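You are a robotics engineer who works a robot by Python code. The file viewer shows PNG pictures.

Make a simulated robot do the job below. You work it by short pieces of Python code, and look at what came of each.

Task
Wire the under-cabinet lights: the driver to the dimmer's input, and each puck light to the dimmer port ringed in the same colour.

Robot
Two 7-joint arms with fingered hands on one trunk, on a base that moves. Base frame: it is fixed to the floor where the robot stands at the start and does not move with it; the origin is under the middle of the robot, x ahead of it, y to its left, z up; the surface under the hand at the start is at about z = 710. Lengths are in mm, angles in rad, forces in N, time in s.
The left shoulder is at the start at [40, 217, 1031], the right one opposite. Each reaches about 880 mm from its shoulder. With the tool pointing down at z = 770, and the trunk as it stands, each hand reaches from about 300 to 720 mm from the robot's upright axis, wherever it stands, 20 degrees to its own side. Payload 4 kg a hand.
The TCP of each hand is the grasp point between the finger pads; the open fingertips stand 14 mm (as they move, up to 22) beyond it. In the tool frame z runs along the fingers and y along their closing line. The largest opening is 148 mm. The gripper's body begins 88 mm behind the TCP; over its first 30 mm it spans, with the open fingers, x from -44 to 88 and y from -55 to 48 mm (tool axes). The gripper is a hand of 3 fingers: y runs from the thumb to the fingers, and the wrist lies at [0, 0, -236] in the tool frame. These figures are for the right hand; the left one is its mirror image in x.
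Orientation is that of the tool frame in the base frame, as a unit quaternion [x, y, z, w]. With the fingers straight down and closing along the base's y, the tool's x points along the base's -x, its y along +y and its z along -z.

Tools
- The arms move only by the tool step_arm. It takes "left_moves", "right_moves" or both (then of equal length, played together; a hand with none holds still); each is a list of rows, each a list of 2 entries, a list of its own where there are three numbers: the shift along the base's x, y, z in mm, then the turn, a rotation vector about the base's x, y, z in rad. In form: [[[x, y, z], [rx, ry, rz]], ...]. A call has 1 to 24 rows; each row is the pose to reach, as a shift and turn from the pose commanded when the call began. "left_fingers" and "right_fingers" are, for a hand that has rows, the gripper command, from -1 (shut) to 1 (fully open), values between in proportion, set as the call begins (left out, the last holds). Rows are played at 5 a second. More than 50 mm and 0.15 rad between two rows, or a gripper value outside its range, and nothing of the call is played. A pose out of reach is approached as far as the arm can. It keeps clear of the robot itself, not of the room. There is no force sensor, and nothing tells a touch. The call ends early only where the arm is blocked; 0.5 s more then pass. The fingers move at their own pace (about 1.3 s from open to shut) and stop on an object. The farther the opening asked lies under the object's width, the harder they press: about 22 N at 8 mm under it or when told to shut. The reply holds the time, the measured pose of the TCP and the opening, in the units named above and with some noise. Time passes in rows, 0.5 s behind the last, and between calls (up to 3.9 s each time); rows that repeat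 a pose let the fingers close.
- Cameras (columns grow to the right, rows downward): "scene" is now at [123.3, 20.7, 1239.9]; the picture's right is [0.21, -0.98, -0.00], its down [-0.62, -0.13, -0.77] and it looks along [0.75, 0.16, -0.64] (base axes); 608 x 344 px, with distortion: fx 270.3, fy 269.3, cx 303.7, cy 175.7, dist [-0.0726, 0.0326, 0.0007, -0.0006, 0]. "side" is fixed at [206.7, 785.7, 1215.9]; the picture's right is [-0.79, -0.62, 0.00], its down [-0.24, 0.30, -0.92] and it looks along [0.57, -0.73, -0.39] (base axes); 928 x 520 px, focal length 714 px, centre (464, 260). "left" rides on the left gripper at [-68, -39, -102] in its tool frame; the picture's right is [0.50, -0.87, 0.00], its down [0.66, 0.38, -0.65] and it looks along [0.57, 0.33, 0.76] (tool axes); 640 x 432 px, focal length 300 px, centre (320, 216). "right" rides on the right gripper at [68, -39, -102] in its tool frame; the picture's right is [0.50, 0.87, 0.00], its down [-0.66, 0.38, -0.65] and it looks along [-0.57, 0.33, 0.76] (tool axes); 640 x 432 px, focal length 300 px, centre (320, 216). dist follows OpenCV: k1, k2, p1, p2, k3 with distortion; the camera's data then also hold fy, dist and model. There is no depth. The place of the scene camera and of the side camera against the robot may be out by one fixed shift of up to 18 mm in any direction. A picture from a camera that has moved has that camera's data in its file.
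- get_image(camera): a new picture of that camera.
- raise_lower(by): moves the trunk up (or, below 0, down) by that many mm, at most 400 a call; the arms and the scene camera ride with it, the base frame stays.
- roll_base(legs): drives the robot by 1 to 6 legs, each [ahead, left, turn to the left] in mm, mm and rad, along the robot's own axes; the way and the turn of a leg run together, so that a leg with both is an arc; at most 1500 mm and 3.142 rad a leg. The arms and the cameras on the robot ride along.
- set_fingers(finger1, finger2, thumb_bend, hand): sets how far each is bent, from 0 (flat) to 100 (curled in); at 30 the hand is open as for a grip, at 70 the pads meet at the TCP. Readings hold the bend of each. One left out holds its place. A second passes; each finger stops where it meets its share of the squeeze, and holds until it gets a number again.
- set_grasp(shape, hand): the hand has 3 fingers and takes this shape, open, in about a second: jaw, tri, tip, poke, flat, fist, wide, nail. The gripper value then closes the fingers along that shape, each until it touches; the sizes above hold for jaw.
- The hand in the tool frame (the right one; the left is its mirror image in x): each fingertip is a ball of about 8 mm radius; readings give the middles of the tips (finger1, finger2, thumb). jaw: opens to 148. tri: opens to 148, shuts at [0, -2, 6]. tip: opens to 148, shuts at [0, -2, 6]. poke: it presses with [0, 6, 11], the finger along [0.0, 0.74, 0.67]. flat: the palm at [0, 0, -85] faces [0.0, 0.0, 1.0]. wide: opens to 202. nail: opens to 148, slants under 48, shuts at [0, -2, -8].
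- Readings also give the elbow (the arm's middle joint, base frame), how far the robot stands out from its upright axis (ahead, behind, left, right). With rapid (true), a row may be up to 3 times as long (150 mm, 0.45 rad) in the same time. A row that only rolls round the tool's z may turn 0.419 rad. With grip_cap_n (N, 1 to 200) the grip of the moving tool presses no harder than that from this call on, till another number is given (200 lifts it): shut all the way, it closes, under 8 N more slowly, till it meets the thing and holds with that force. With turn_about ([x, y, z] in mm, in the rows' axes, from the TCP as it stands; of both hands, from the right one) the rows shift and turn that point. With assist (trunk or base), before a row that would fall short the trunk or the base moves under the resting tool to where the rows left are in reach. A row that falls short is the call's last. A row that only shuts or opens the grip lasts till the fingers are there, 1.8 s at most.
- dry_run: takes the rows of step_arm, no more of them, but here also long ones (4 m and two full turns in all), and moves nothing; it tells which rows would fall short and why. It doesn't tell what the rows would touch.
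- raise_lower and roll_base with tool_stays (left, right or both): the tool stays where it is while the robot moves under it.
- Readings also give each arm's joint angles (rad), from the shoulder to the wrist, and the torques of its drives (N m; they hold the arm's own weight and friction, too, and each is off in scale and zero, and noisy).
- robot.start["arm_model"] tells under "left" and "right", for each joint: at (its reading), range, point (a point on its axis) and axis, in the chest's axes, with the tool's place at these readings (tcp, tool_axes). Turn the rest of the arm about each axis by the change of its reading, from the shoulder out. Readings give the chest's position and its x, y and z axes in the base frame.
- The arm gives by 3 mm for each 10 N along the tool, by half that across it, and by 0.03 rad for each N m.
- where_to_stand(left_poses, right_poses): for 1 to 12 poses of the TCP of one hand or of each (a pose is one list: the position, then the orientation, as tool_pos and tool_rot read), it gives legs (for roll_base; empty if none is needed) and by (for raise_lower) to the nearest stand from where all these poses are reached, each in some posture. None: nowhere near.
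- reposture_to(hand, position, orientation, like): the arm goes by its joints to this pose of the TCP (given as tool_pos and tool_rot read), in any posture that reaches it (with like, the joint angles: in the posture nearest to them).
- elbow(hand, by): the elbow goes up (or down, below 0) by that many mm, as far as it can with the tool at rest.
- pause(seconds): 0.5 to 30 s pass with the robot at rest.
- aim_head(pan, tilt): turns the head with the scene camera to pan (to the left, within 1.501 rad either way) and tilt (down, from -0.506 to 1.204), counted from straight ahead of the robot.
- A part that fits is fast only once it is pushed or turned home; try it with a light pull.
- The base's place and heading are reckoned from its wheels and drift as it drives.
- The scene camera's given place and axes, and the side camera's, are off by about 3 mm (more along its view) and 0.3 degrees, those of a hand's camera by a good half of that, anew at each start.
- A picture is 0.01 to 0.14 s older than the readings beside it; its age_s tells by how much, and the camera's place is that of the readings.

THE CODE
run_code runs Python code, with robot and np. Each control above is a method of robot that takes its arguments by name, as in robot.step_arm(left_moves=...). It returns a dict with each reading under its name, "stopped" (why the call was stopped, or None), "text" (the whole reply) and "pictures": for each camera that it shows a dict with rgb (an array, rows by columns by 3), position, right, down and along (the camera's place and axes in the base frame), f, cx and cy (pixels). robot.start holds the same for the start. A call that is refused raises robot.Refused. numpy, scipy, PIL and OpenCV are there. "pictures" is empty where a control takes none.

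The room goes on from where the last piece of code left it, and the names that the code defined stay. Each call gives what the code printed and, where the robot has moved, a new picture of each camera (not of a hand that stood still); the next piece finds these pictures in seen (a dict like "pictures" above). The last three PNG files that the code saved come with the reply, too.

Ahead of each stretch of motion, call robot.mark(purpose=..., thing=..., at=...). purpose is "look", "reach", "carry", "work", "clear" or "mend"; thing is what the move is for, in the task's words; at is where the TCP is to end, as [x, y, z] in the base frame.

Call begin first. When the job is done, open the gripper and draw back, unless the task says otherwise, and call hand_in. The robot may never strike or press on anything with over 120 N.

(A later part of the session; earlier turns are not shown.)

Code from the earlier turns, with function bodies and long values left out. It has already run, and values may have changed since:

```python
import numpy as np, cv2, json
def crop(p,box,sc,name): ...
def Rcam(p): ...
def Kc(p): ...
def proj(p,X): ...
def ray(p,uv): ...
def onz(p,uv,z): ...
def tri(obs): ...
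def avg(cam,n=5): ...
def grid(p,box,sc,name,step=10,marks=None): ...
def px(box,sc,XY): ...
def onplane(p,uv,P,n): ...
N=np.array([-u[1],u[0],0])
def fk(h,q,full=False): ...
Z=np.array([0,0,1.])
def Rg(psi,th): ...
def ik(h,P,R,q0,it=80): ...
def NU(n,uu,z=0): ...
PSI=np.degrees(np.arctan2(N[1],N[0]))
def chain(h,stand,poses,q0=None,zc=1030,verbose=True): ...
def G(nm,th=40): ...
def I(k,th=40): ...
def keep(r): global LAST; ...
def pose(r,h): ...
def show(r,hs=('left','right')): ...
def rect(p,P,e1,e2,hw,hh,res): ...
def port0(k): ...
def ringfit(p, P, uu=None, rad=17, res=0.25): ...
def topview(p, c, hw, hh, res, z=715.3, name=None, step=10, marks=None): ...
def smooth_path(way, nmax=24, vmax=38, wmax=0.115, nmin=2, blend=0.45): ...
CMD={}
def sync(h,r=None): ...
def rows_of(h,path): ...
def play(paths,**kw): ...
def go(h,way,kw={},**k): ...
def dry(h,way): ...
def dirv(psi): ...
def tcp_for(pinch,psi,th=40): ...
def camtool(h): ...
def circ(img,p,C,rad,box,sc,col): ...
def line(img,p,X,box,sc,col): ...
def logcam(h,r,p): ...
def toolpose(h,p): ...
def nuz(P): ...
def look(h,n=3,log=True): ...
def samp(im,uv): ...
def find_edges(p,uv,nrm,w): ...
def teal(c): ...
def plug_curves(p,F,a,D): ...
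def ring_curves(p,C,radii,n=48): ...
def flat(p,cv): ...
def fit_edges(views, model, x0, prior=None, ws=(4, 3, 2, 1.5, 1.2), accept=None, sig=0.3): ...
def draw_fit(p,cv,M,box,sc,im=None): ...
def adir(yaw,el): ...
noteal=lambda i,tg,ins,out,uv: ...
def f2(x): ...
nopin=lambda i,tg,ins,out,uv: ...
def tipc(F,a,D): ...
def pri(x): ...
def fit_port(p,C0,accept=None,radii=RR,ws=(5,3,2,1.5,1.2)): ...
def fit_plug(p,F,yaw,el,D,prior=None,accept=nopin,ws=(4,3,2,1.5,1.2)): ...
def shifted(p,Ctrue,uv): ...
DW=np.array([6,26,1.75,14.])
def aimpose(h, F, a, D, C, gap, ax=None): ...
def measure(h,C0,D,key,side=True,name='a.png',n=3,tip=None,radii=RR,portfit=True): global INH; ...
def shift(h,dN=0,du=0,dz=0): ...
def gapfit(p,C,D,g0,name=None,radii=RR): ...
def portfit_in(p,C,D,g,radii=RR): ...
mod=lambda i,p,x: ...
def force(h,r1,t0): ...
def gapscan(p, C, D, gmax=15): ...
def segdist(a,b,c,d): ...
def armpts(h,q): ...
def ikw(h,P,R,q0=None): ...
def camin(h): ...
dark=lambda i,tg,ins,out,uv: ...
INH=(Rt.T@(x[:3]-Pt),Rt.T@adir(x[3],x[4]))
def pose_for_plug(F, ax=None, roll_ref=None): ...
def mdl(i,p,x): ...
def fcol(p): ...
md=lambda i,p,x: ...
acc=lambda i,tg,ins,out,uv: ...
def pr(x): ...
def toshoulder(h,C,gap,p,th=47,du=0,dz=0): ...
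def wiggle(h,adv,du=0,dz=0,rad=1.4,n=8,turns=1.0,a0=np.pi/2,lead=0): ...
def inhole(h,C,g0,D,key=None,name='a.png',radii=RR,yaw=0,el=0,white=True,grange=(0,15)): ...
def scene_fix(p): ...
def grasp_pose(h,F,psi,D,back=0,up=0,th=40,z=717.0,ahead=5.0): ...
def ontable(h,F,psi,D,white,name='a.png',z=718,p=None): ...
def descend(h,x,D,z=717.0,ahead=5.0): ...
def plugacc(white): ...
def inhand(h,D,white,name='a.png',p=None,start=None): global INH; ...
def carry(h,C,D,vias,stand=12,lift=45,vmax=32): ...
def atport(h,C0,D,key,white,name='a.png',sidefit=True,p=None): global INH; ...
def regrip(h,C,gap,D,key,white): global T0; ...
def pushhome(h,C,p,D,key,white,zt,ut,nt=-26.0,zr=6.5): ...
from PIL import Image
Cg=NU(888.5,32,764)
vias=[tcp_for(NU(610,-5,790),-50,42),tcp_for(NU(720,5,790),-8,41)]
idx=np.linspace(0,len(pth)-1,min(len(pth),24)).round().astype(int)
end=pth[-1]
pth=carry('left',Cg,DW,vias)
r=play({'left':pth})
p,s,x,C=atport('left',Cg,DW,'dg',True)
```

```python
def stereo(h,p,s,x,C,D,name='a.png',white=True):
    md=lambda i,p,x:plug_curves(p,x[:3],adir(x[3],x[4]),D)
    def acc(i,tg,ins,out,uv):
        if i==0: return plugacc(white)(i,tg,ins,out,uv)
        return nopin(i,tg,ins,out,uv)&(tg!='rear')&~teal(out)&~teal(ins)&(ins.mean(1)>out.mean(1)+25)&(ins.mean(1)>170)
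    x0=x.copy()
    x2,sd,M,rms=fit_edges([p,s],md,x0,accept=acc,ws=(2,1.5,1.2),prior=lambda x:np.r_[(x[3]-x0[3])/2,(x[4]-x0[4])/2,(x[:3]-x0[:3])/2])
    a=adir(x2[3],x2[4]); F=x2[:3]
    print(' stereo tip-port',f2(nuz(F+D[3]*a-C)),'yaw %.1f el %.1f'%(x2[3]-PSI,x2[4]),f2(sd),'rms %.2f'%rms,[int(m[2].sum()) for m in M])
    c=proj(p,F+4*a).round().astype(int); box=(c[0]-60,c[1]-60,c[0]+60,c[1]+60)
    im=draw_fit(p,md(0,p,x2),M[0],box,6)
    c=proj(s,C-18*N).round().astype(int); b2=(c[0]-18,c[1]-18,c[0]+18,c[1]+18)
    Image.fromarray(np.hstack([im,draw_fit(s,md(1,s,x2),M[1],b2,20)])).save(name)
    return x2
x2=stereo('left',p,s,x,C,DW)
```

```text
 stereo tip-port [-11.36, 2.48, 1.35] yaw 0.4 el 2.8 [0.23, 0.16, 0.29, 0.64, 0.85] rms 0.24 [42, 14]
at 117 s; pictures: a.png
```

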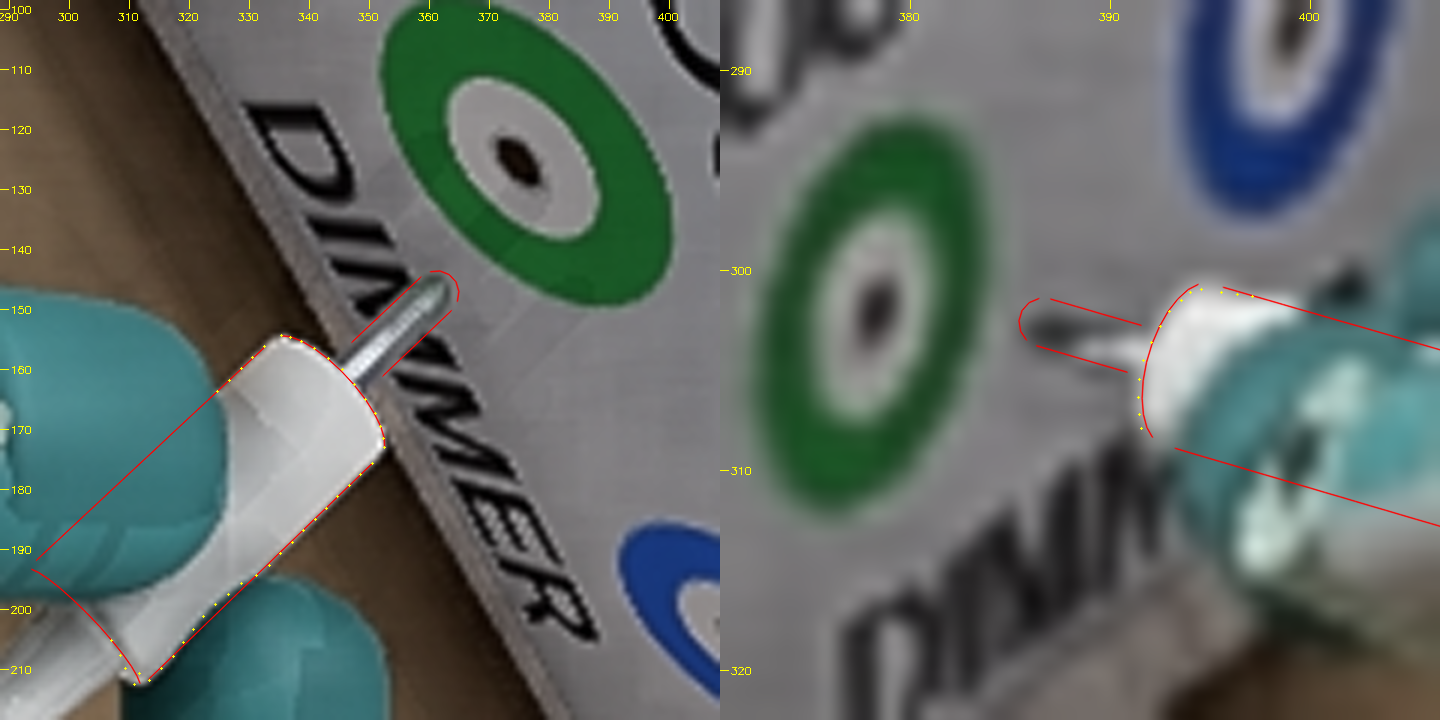

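```python
a=adir(PSI+0.0,1.8)
r=go('left',[aimpose('left',x2[:3],a,DW,C+Z*0.2,2.2)],vmax=6); T0=r['left_joint torques']
p,s,x,C=atport('left',C,DW,'dg',True,name='b.png')
x2=stereo('left',p,s,x,C,DW)
```

```text
left at [843.7 123.7 768.6] NUz [852.2  30.  768.6] err NUz [ 0.4 -0.4 -0.4] rot mrad [ 4.  -3.9  3. ] t 119.1
left tcp(cam) [852.2  28.9 768.4] err [ 0.4 -1.4 -0.7] rot mrad NUz [4.  3.6 2.4] pinch [849.1  28.9 758.5]
 plug [871.2  27.2 763.9] dyaw -0.7 del -0.6 [0.36, 0.23, 0.48, 0.77, 1.01] rms 0.23 inhand [ -1.5 -12.4  15. ] tips behind face 19.1 above 1.7 col 331.0
 port [886.9  29.3 762.6] [0.16, 0.11, 0.23, 0.02] rms 0.09 | mono tip-port [-1.78, -1.68, 1.08] yaw -1.7 el -0.9
 stereo tip-port [-1.03, -1.33, 0.2] yaw -0.3 el 0.6 [0.22, 0.15, 0.29, 0.59, 0.76] rms 0.24 [43, 8]
at 119 s; pictures: scene, left, side, b.png, a.png
```

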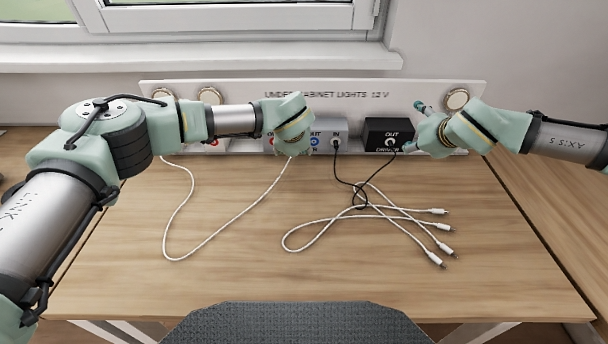

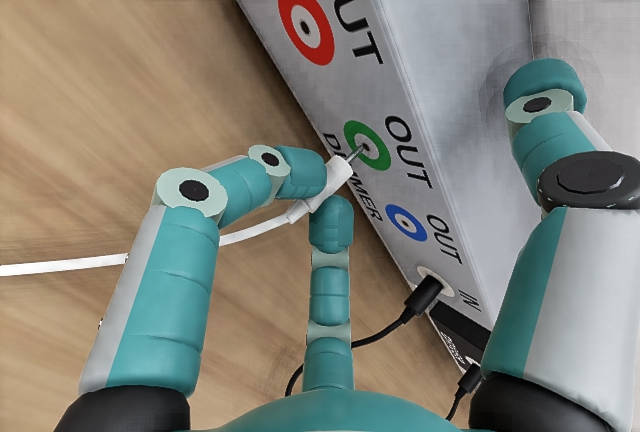

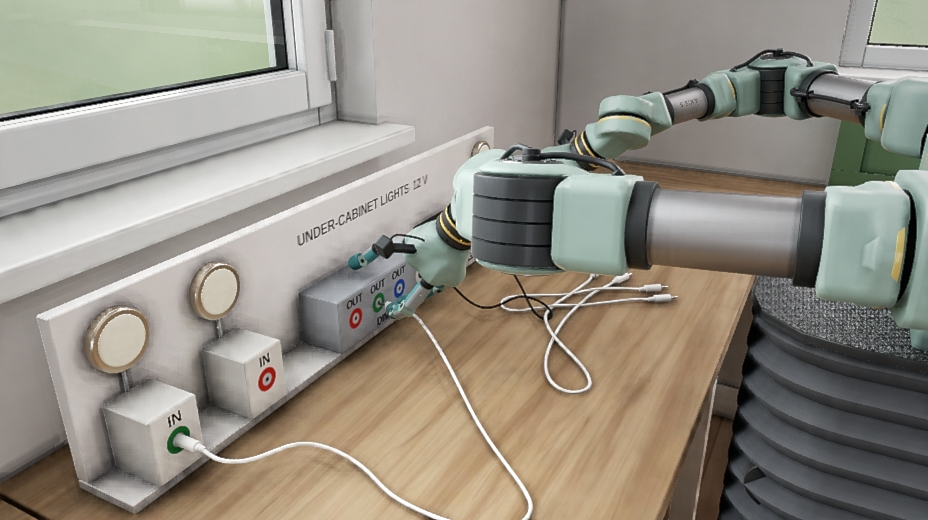

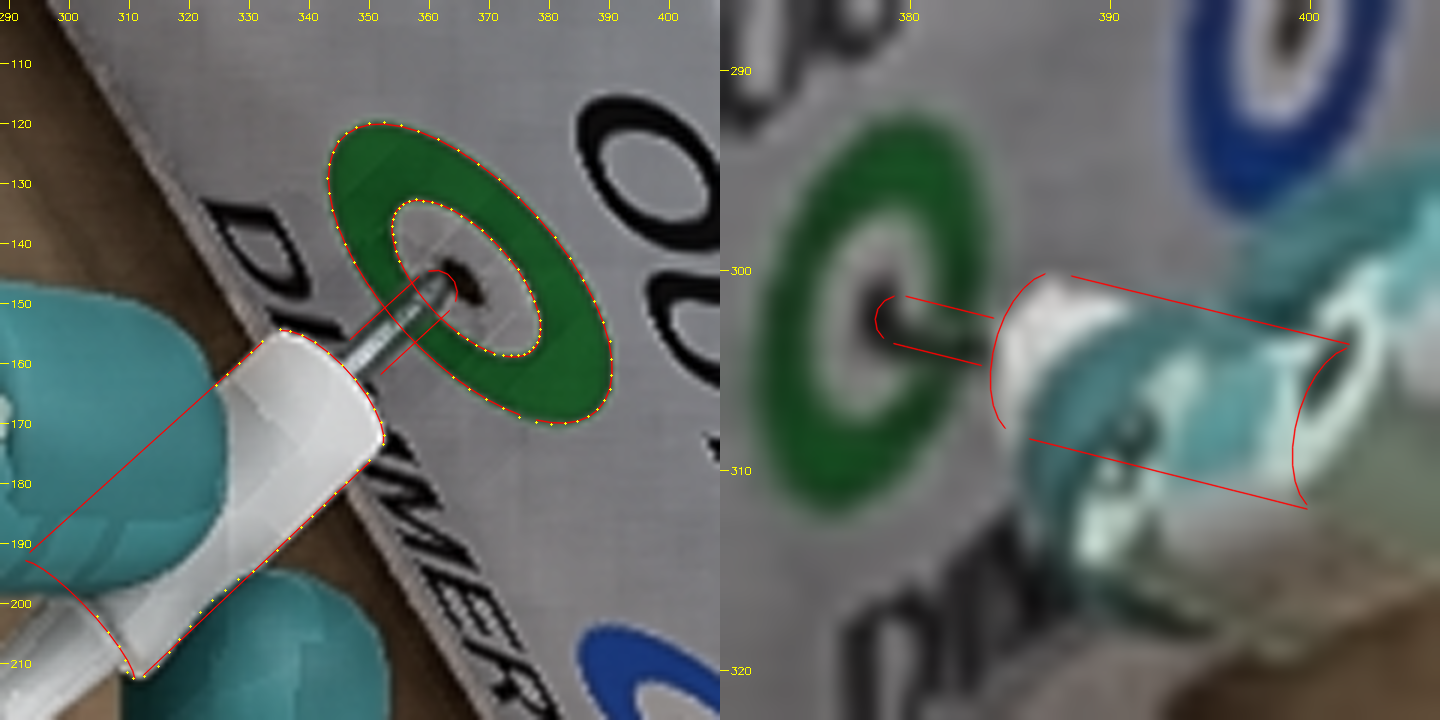

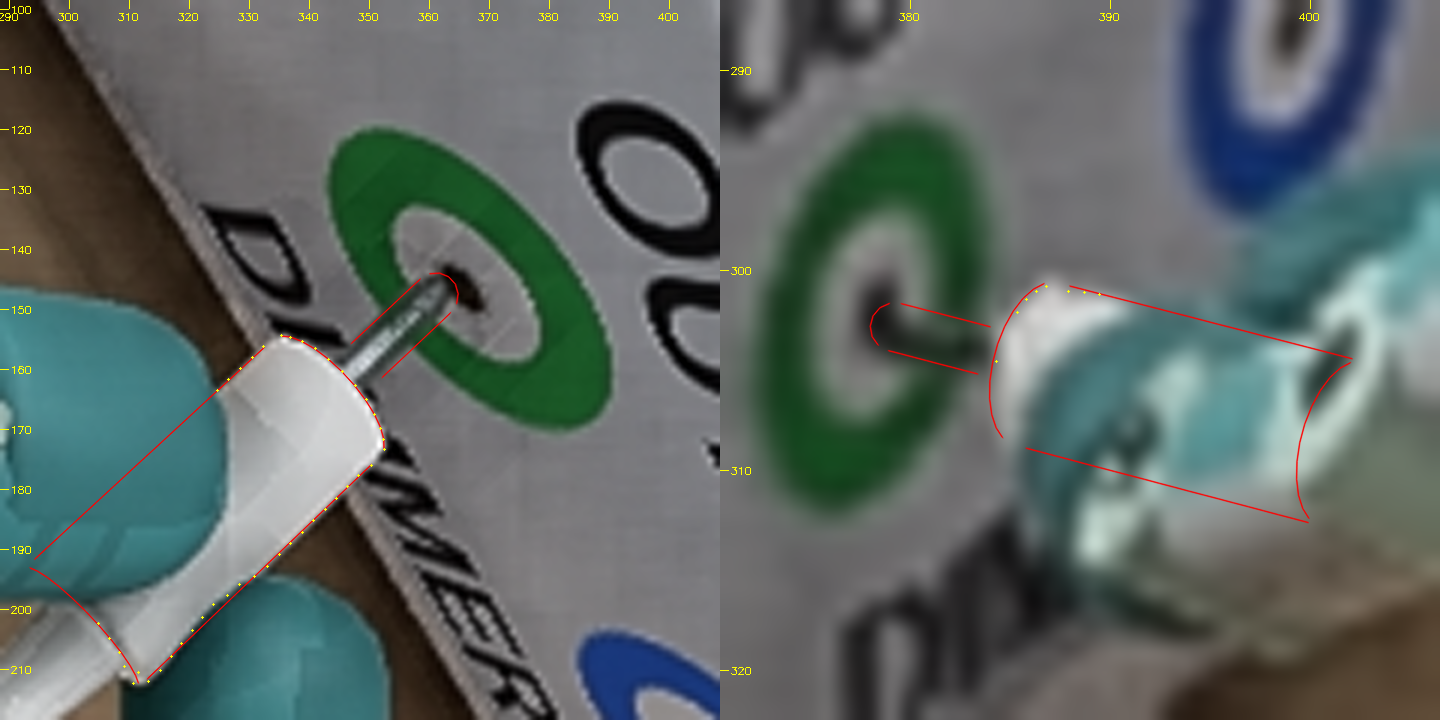

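```python
robot.mark(purpose='work',thing="push the plug into the dimmer's green port",at=(C-26*N+5*Z).tolist())
r=play({'left':[shift('left',0.3,1.2,0.1),shift('left',1.2,1.3,0.2),shift('left',2.2,1.3,0.3)]})
print(r['left_fingertips'][:2],force('left',r,T0)[0])
p,s,x,C=atport('left',C,DW,'dg',True,name='b.png')
x2=stereo('left',p,s,x,C,DW)
```

```text
left at [847.7 122.7 770.1] NUz [855.9  31.7 770.1] err NUz [1.9 0.  0.8] rot mrad [ 4.  -3.9  3. ] t 120.1
[[-9.4, 1.9, 1.6], [11.5, 1.5, 2.1]] [ 1.2  0.6 -1.7]
left tcp(cam) [855.1  31.3 770. ] err [ 1.1 -0.4  0.7] rot mrad NUz [3.6 4.8 3.5] pinch [852.   31.3 760.2]
 plug [874.   29.5 765.5] dyaw -0.2 del -0.2 [0.38, 0.24, 0.49, 0.77, 1.04] rms 0.24 inhand [ -1.4 -12.3  15. ] tips behind face 19.0 above 1.7 col 331.0
 port [887.7  30.7 763.6] [0.16, 0.11, 0.24, 0.02] rms 0.11 | mono tip-port [0.3, -0.76, 1.68] yaw -1.8 el -1.0
 stereo tip-port [0.76, -0.53, 1.17] yaw -1.0 el 0.0 [0.29, 0.2, 0.39, 0.66, 0.85] rms 0.26 [43, 4]
at 120 s; pictures: scene, side, b.png, a.png
```

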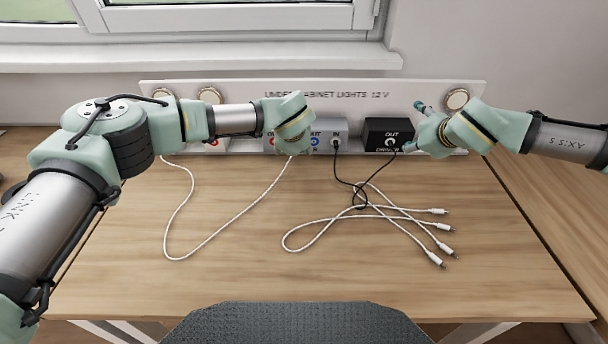

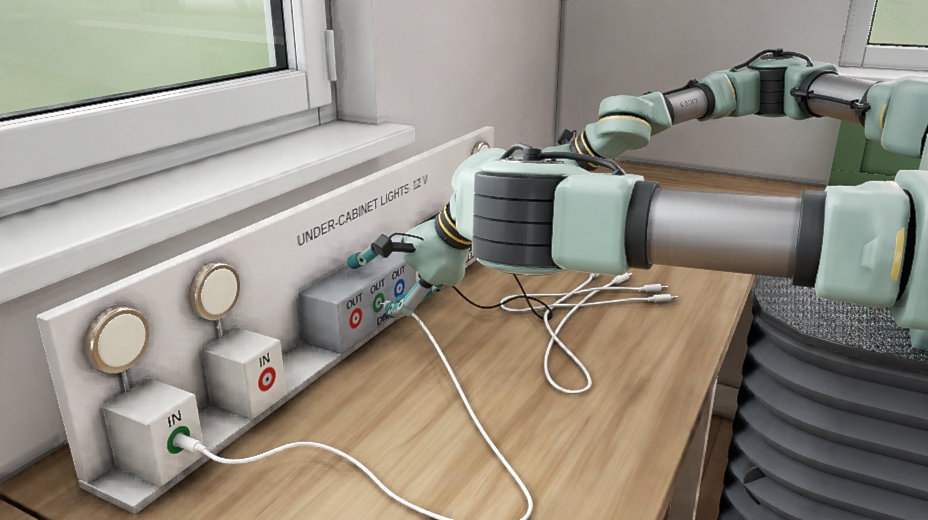

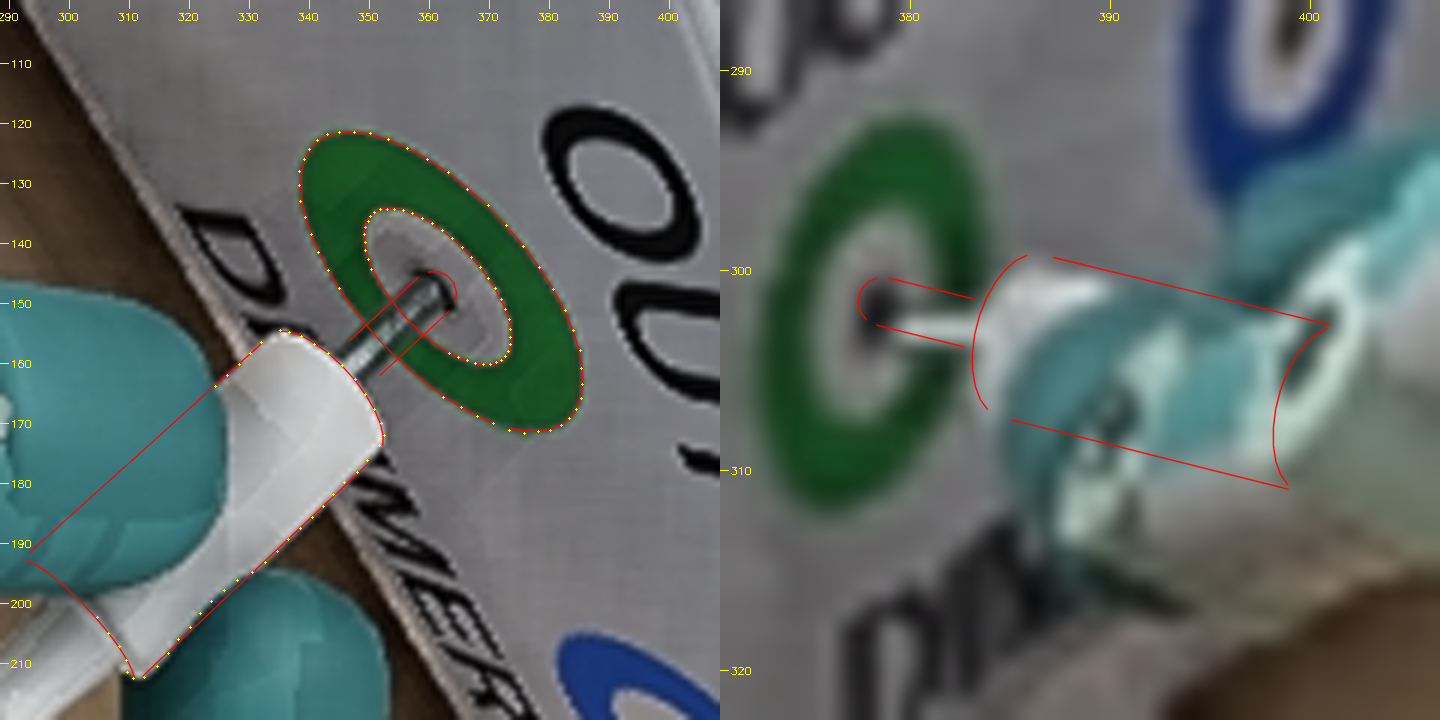

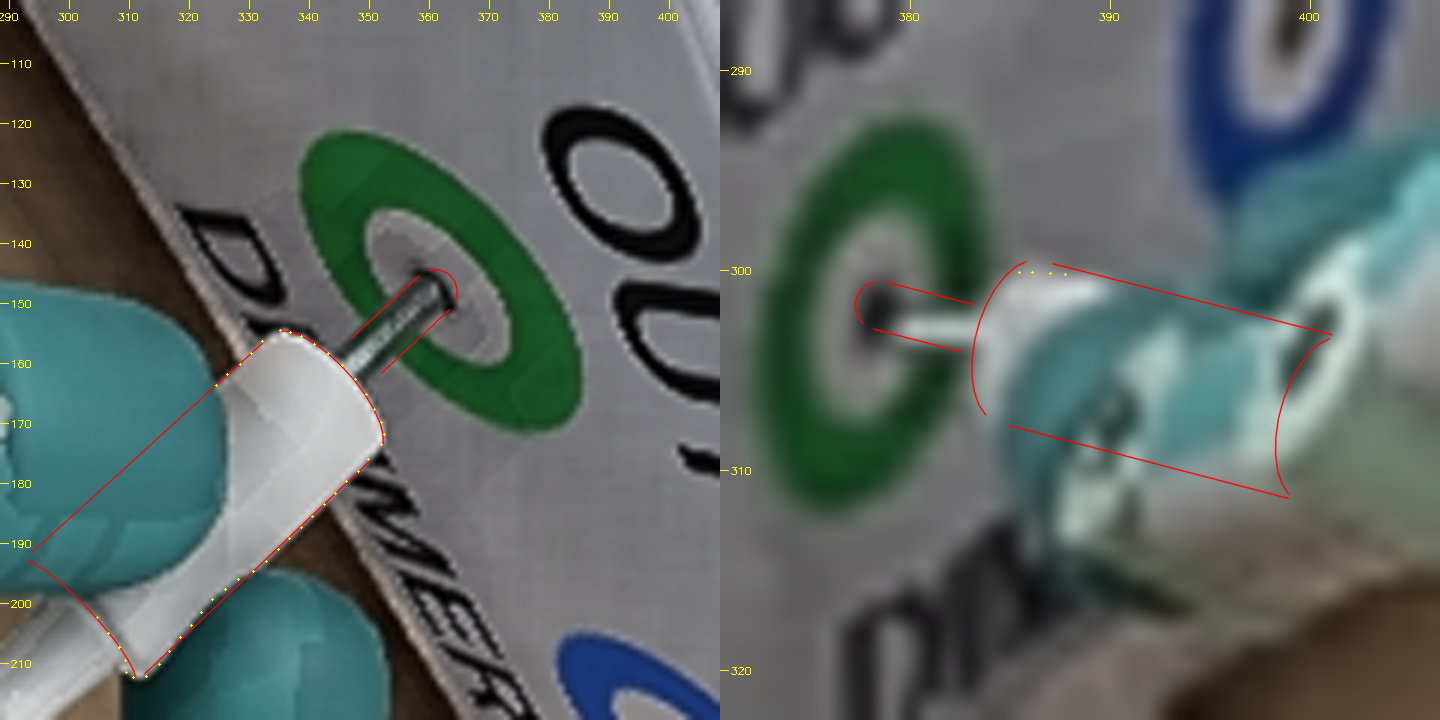

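```python
r=play({'left':[shift('left',2,0.1,0.0),shift('left',4,0.2,0.3),shift('left',6,0.2,0.9),shift('left',7.8,0.2,1.5)]})
print(r['left_fingertips'][:2],force('left',r,T0)[0])
p,C,x=inhole('left',C,9,DW,'dg',grange=(5,13))
```

```text
left at [850.8 123.1 771.3] NUz [859.1  31.8 771.3] err NUz [-2.8 -0.   0.5] rot mrad [2.7 0.5 1.2] t 121.3
[[-10.0, 3.0, 1.4], [11.2, 2.3, 2.5]] [ 4.8  0.4 -0.8]
left tcp(cam) [860.6  30.7 771.4] err [-1.2 -1.1  0.5] rot mrad NUz [2.3 0.5 3.3] pinch [857.5  30.7 761.5]
 port [888.4  29.6 763.8] [0.13, 0.1, 0.21] rms 0.15
 scan gap 9.4 score 33
 face-port [-8.65, 0.62, -0.4] yaw 3.4 el 2.9 [0.16, 0.12, 0.23, 0.87, 0.79] rms 0.20 | rim-port [-34.6   2.2  -1.7] | tips rel rim [ 5.8 -0.4  6.2] | tcp-port [-27.8   1.1   7.6]
at 121 s; pictures: scene, left, side, a.png
```

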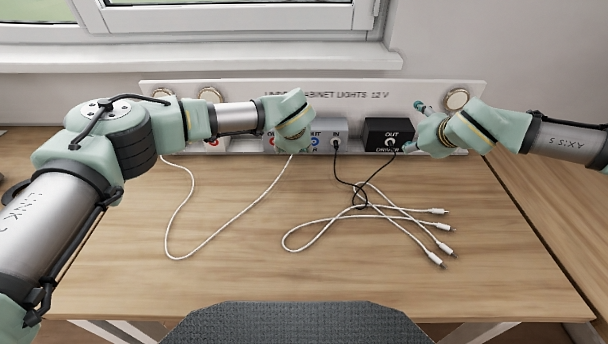

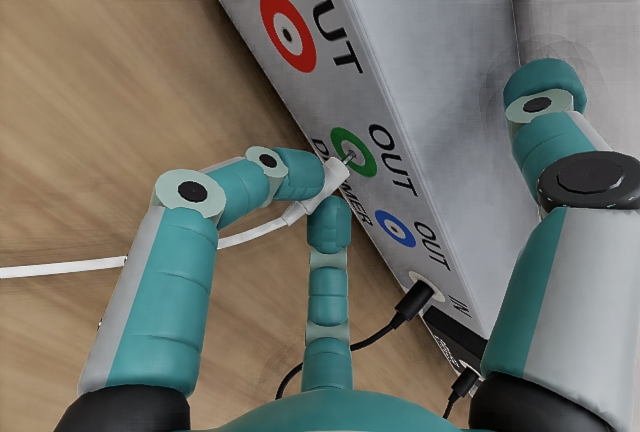

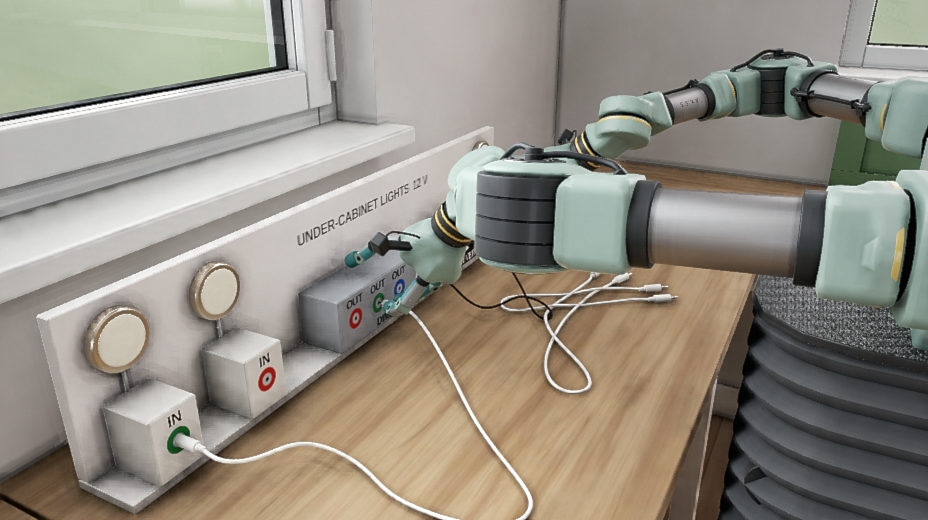

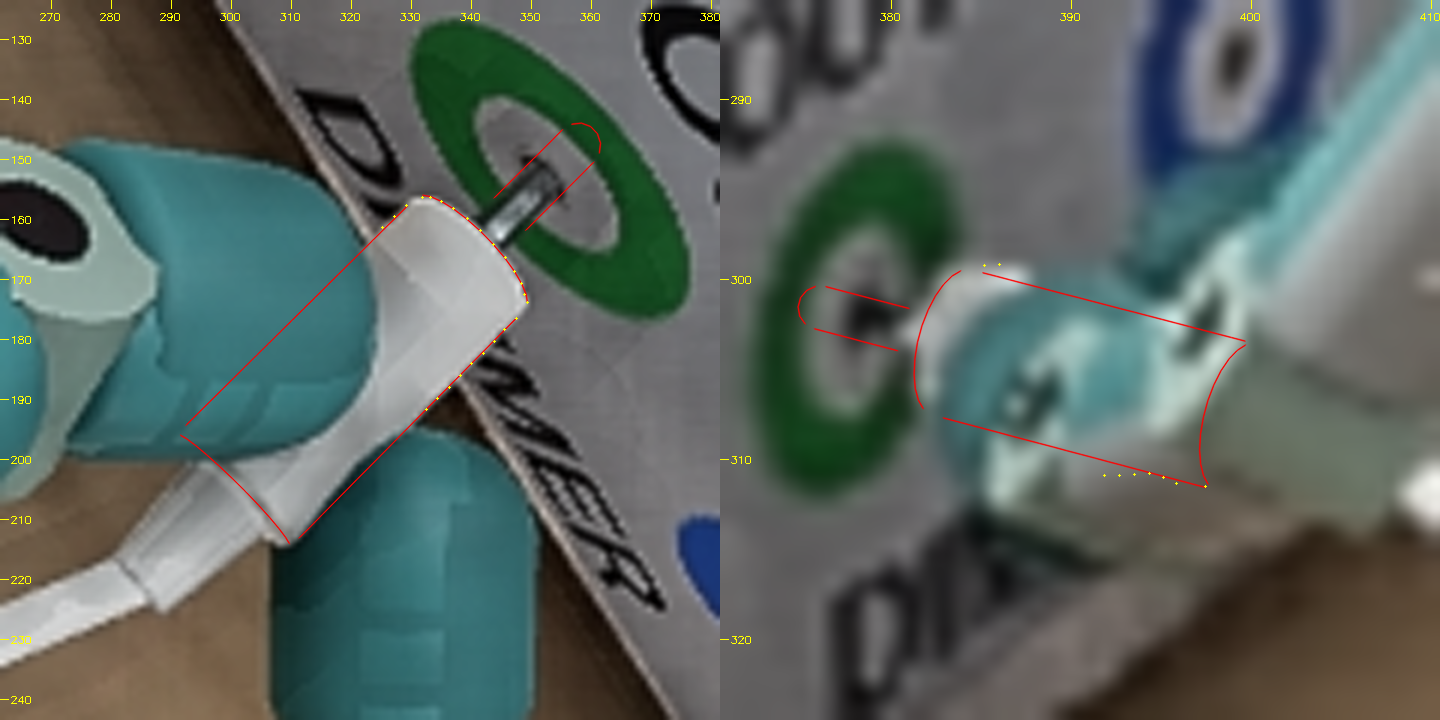

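```python
p,C,x=regrip('left',C,9.3,DW,'dg',True)
```

```text
left at [839.1 122.5 768.2] NUz [847.5  30.3 768.2] err NUz [ 0.5 -1.4  1.2] rot mrad [ 3.   3.9 -0. ] t 124.3
left tcp(cam) [848.8  30.6 768.3] err [ 1.8 -1.1  1.3] rot mrad NUz [ 4.5 -2.2  0.6] pinch [847.4  30.5 758. ]
 port [888.6  30.1 763.7] [0.17, 0.08, 0.17] rms 0.12
 scan gap 9.7 score 29
 face-port [-9.62, -0.52, -0.59] yaw -1.5 el 3.2 [0.16, 0.09, 0.15, 0.43, 0.66] rms 0.15 | rim-port [-35.6  -1.2  -2. ] | tips rel rim [-6.8  1.8 -5.4] | tcp-port [-39.8   0.5   4.5]
at 124 s; pictures: scene, left, side, b.png
```

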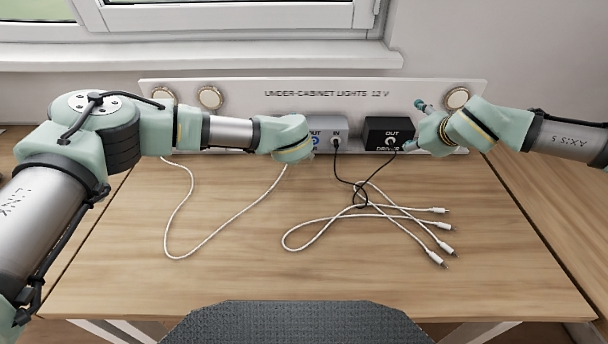

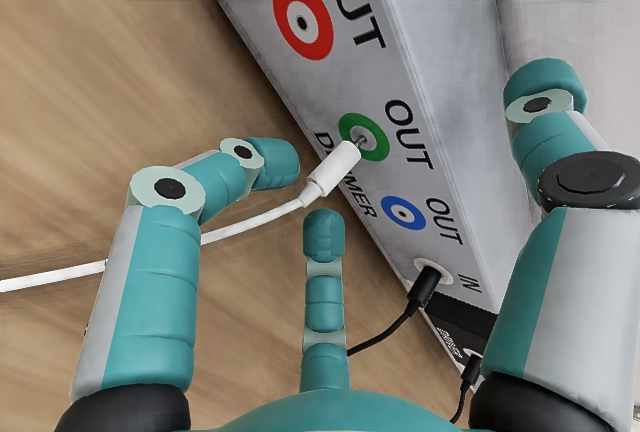

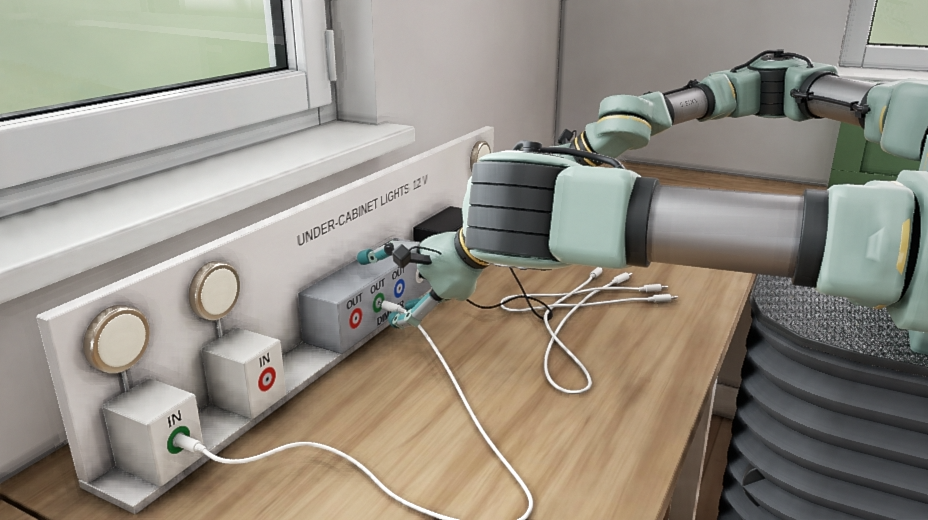

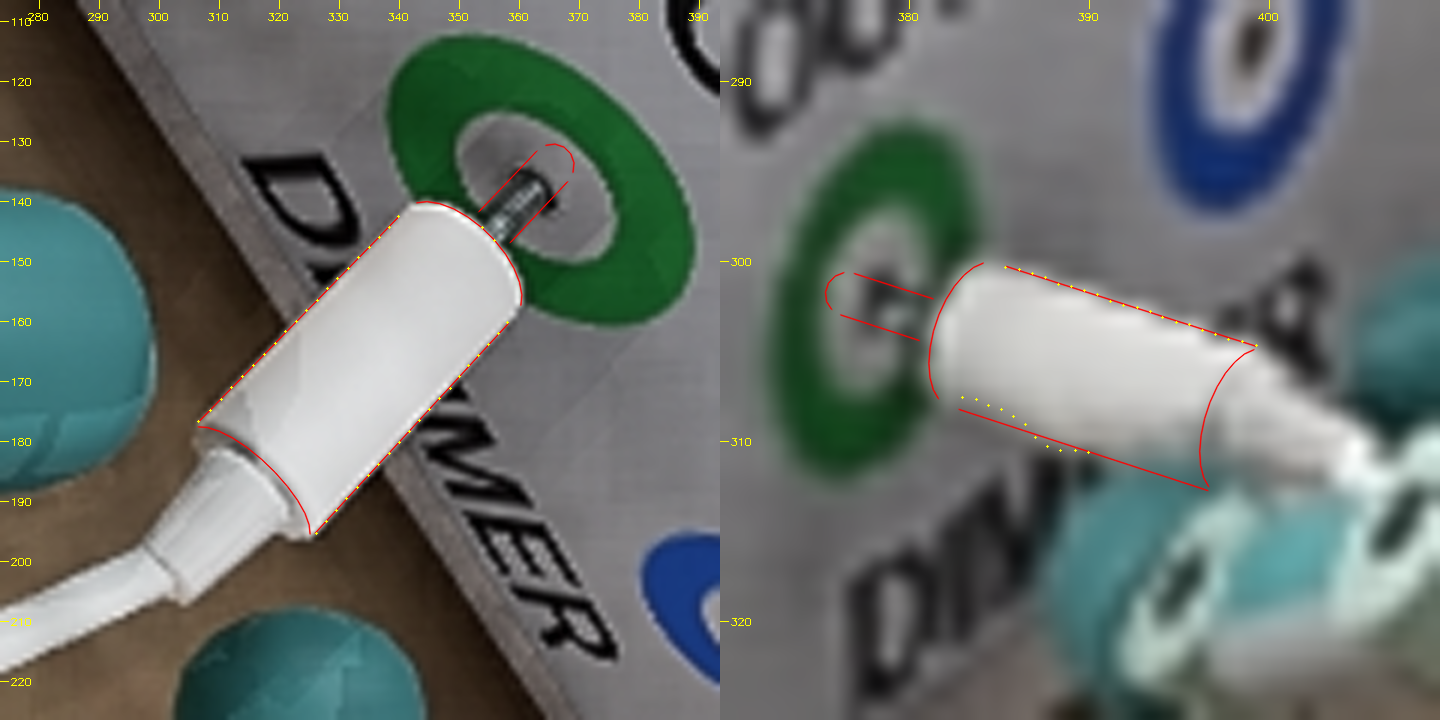

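```python
r=keep(robot.set_fingers(finger1=76,finger2=76,hand='left')); print(r['left_fingertips'][:2],force('left',r,T0)[0])
p,C,x=inhole('left',C,9.6,DW,'dg',grange=(6,12))
print(nuz(CMD['left'][0]-C))
```

```text
[[-8.3, 3.4, 3.2], [9.5, 3.1, 2.9]] [ 2.  -0.6  1.2]
left tcp(cam) [846.1  30.8 767.9] err [-0.8 -0.9  0.9] rot mrad NUz [ 5.6 -5.2 -0.1] pinch [844.7  30.7 757.6]
 port [887.4  29.9 763.8] [0.17, 0.08, 0.17] rms 0.13
 scan gap 9.0 score 38
 face-port [-9.63, -0.15, 0.34] yaw -0.7 el -1.6 [0.17, 0.1, 0.16, 0.6, 0.78] rms 0.18 | rim-port [-35.6  -0.5   1.1] | tips rel rim [-5.7  2.  -1.4] | tcp-port [-41.3   0.9   4.1]
[-40.5   1.8   3.2]
at 125 s; pictures: scene, left, side, a.png
```

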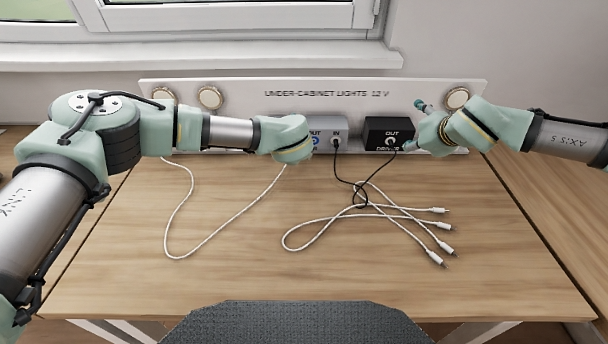

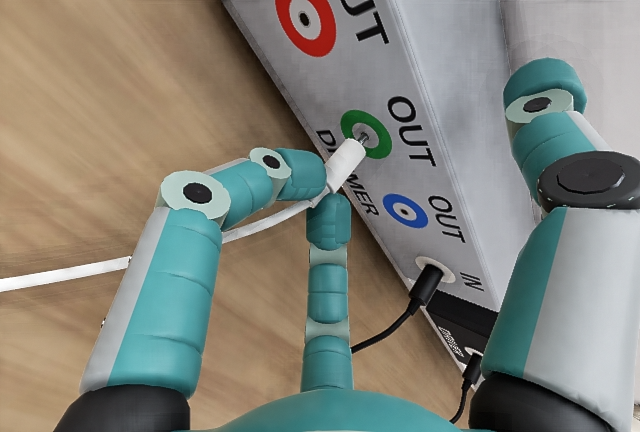

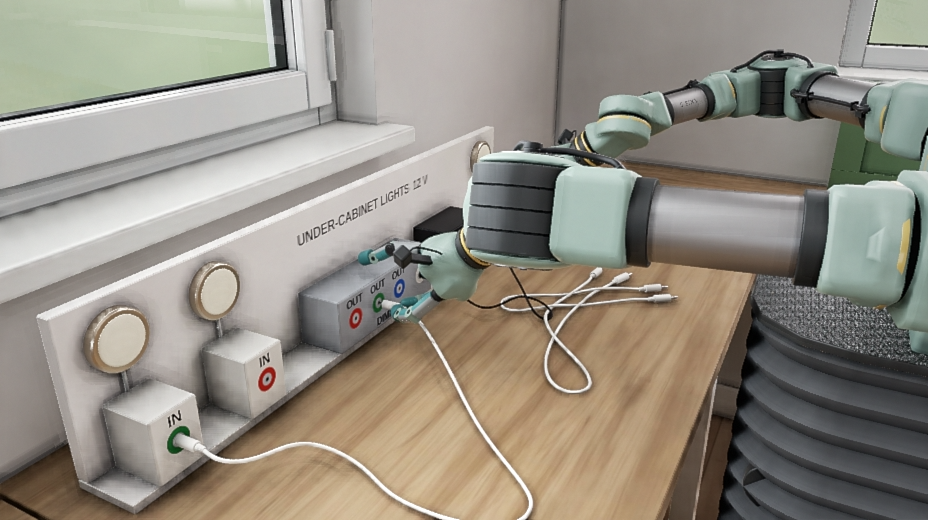

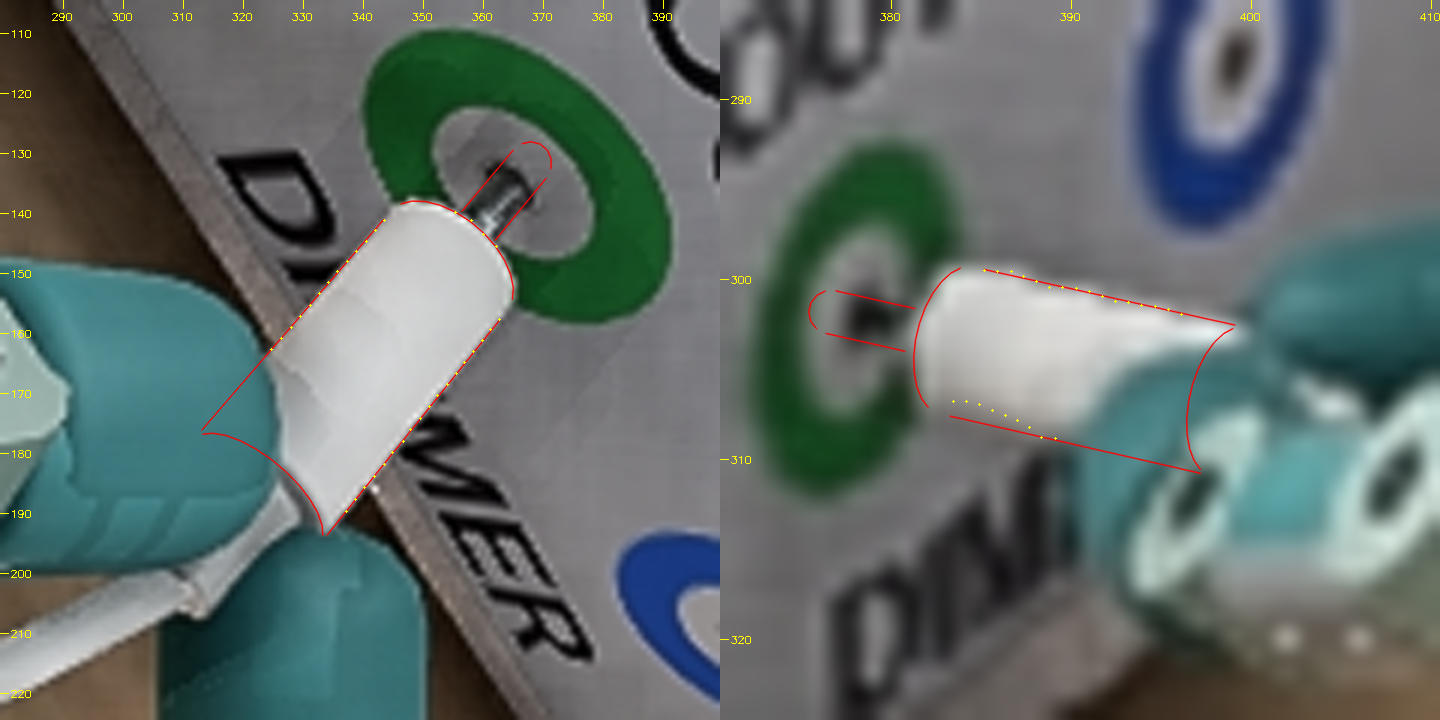

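```python
r=go('left',[shift('left',6.5,0.4,0.7),shift('left',14.5,0.4,1.2)],vmax=2.6); print(r['left_fingertips'][:2],force('left',r,T0)[0])
p,C,x=inhole('left',C,0.5,DW,'dg',grange=(0,9))
```

```text
left at [849.4 121.8 769. ] NUz [857.5  32.8 769. ] err NUz [-4.   0.8  0.8] rot mrad [ 2.4 10.2 -0.1] t 127.5
[[-9.6, 5.1, 3.4], [9.3, 5.8, 2.6]] [10.7  0.6  0.2]
left tcp(cam) [857.1  31.4 768.8] err [-4.4 -0.6  0.6] rot mrad NUz [ 5.4 -9.7  1.1] pinch [855.6  31.4 758.5]
 port [887.   29.9 764.3] [0.16, 0.09, 0.18] rms 0.11
 scan gap 0.6 score 38
 face-port [-0.48, -0.06, 0.03] yaw 0.6 el 1.3 [0.15, 0.13, 0.21, 0.76, 1.03] rms 0.16 | rim-port [-26.5   0.2  -0.5] | tips rel rim [-5.1  1.2 -1.1] | tcp-port [-30.    1.6   4.4]
at 128 s; pictures: scene, left, side, a.png
```

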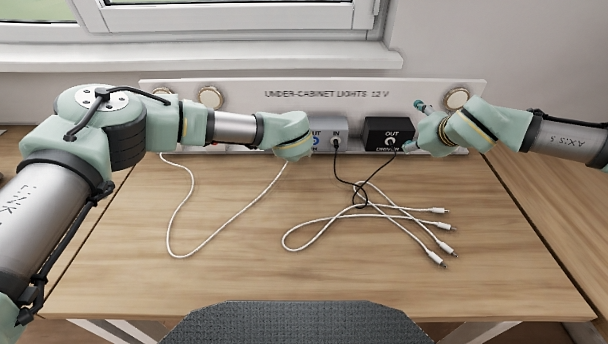

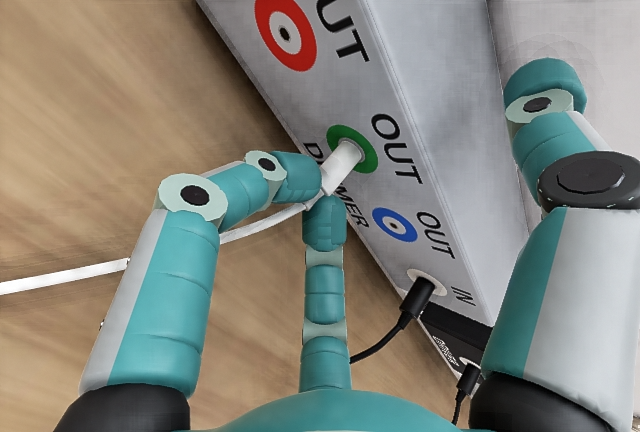

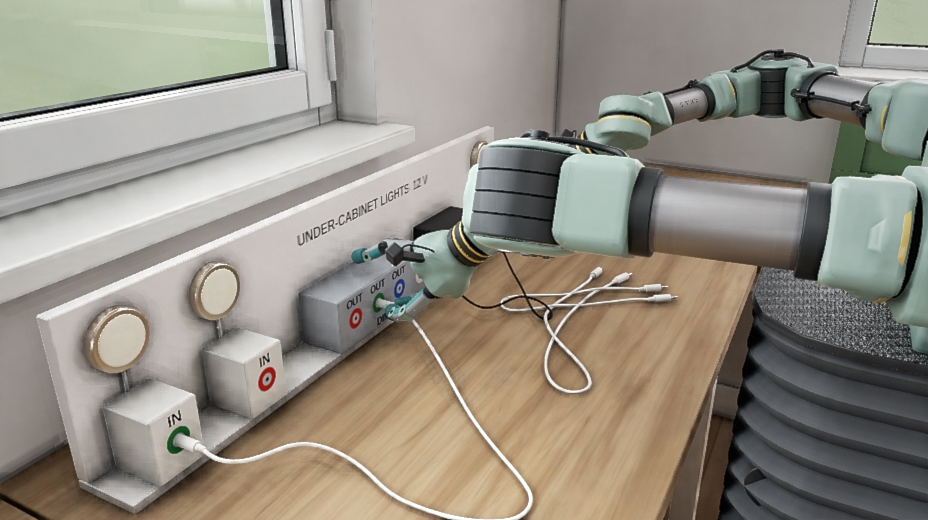

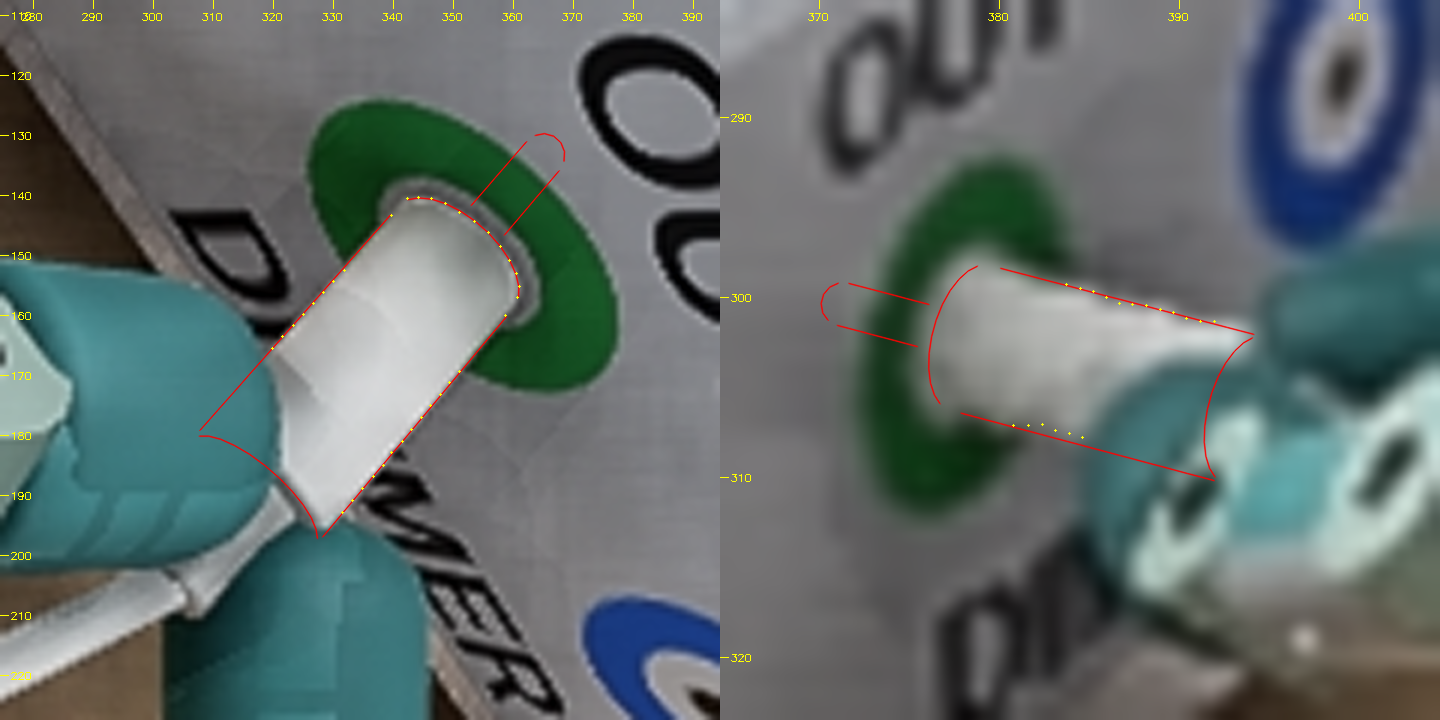

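```python
r=play({'left':[shift('left',1.3,0,0.4),shift('left',2.6,0,0.8)]}); print(r['left_fingertips'][:2],force('left',r,T0)[0])
p,C,x=inhole('left',C,0.5,DW,'dg',grange=(0,2))
```

```text
left at [848.7 123.1 768.7] NUz [857.   31.4 768.7] err NUz [-7.1 -0.6 -0.3] rot mrad [ 2.4 10.2 -0.1] t 128.1
[[-9.6, 5.1, 3.4], [9.3, 5.8, 2.6]] [12.8  1.1  0.7]
left tcp(cam) [857.8  31.2 769.5] err [-6.3 -0.9  0.5] rot mrad NUz [  5.8 -10.1   1.4] pinch [856.3  31.2 759.3]
 port [887.3  29.5 764.9] [0.16, 0.09, 0.18] rms 0.13
 scan gap 0.4 score 32
 face-port [-0.31, 0.02, 0.08] yaw 1.1 el 1.8 [0.16, 0.13, 0.21, 0.81, 1.13] rms 0.14 | rim-port [-26.3   0.5  -0.7] | tips rel rim [-4.9  1.1 -0.6] | tcp-port [-29.6   1.8   4.6]
at 128 s; pictures: scene, side, a.png
```

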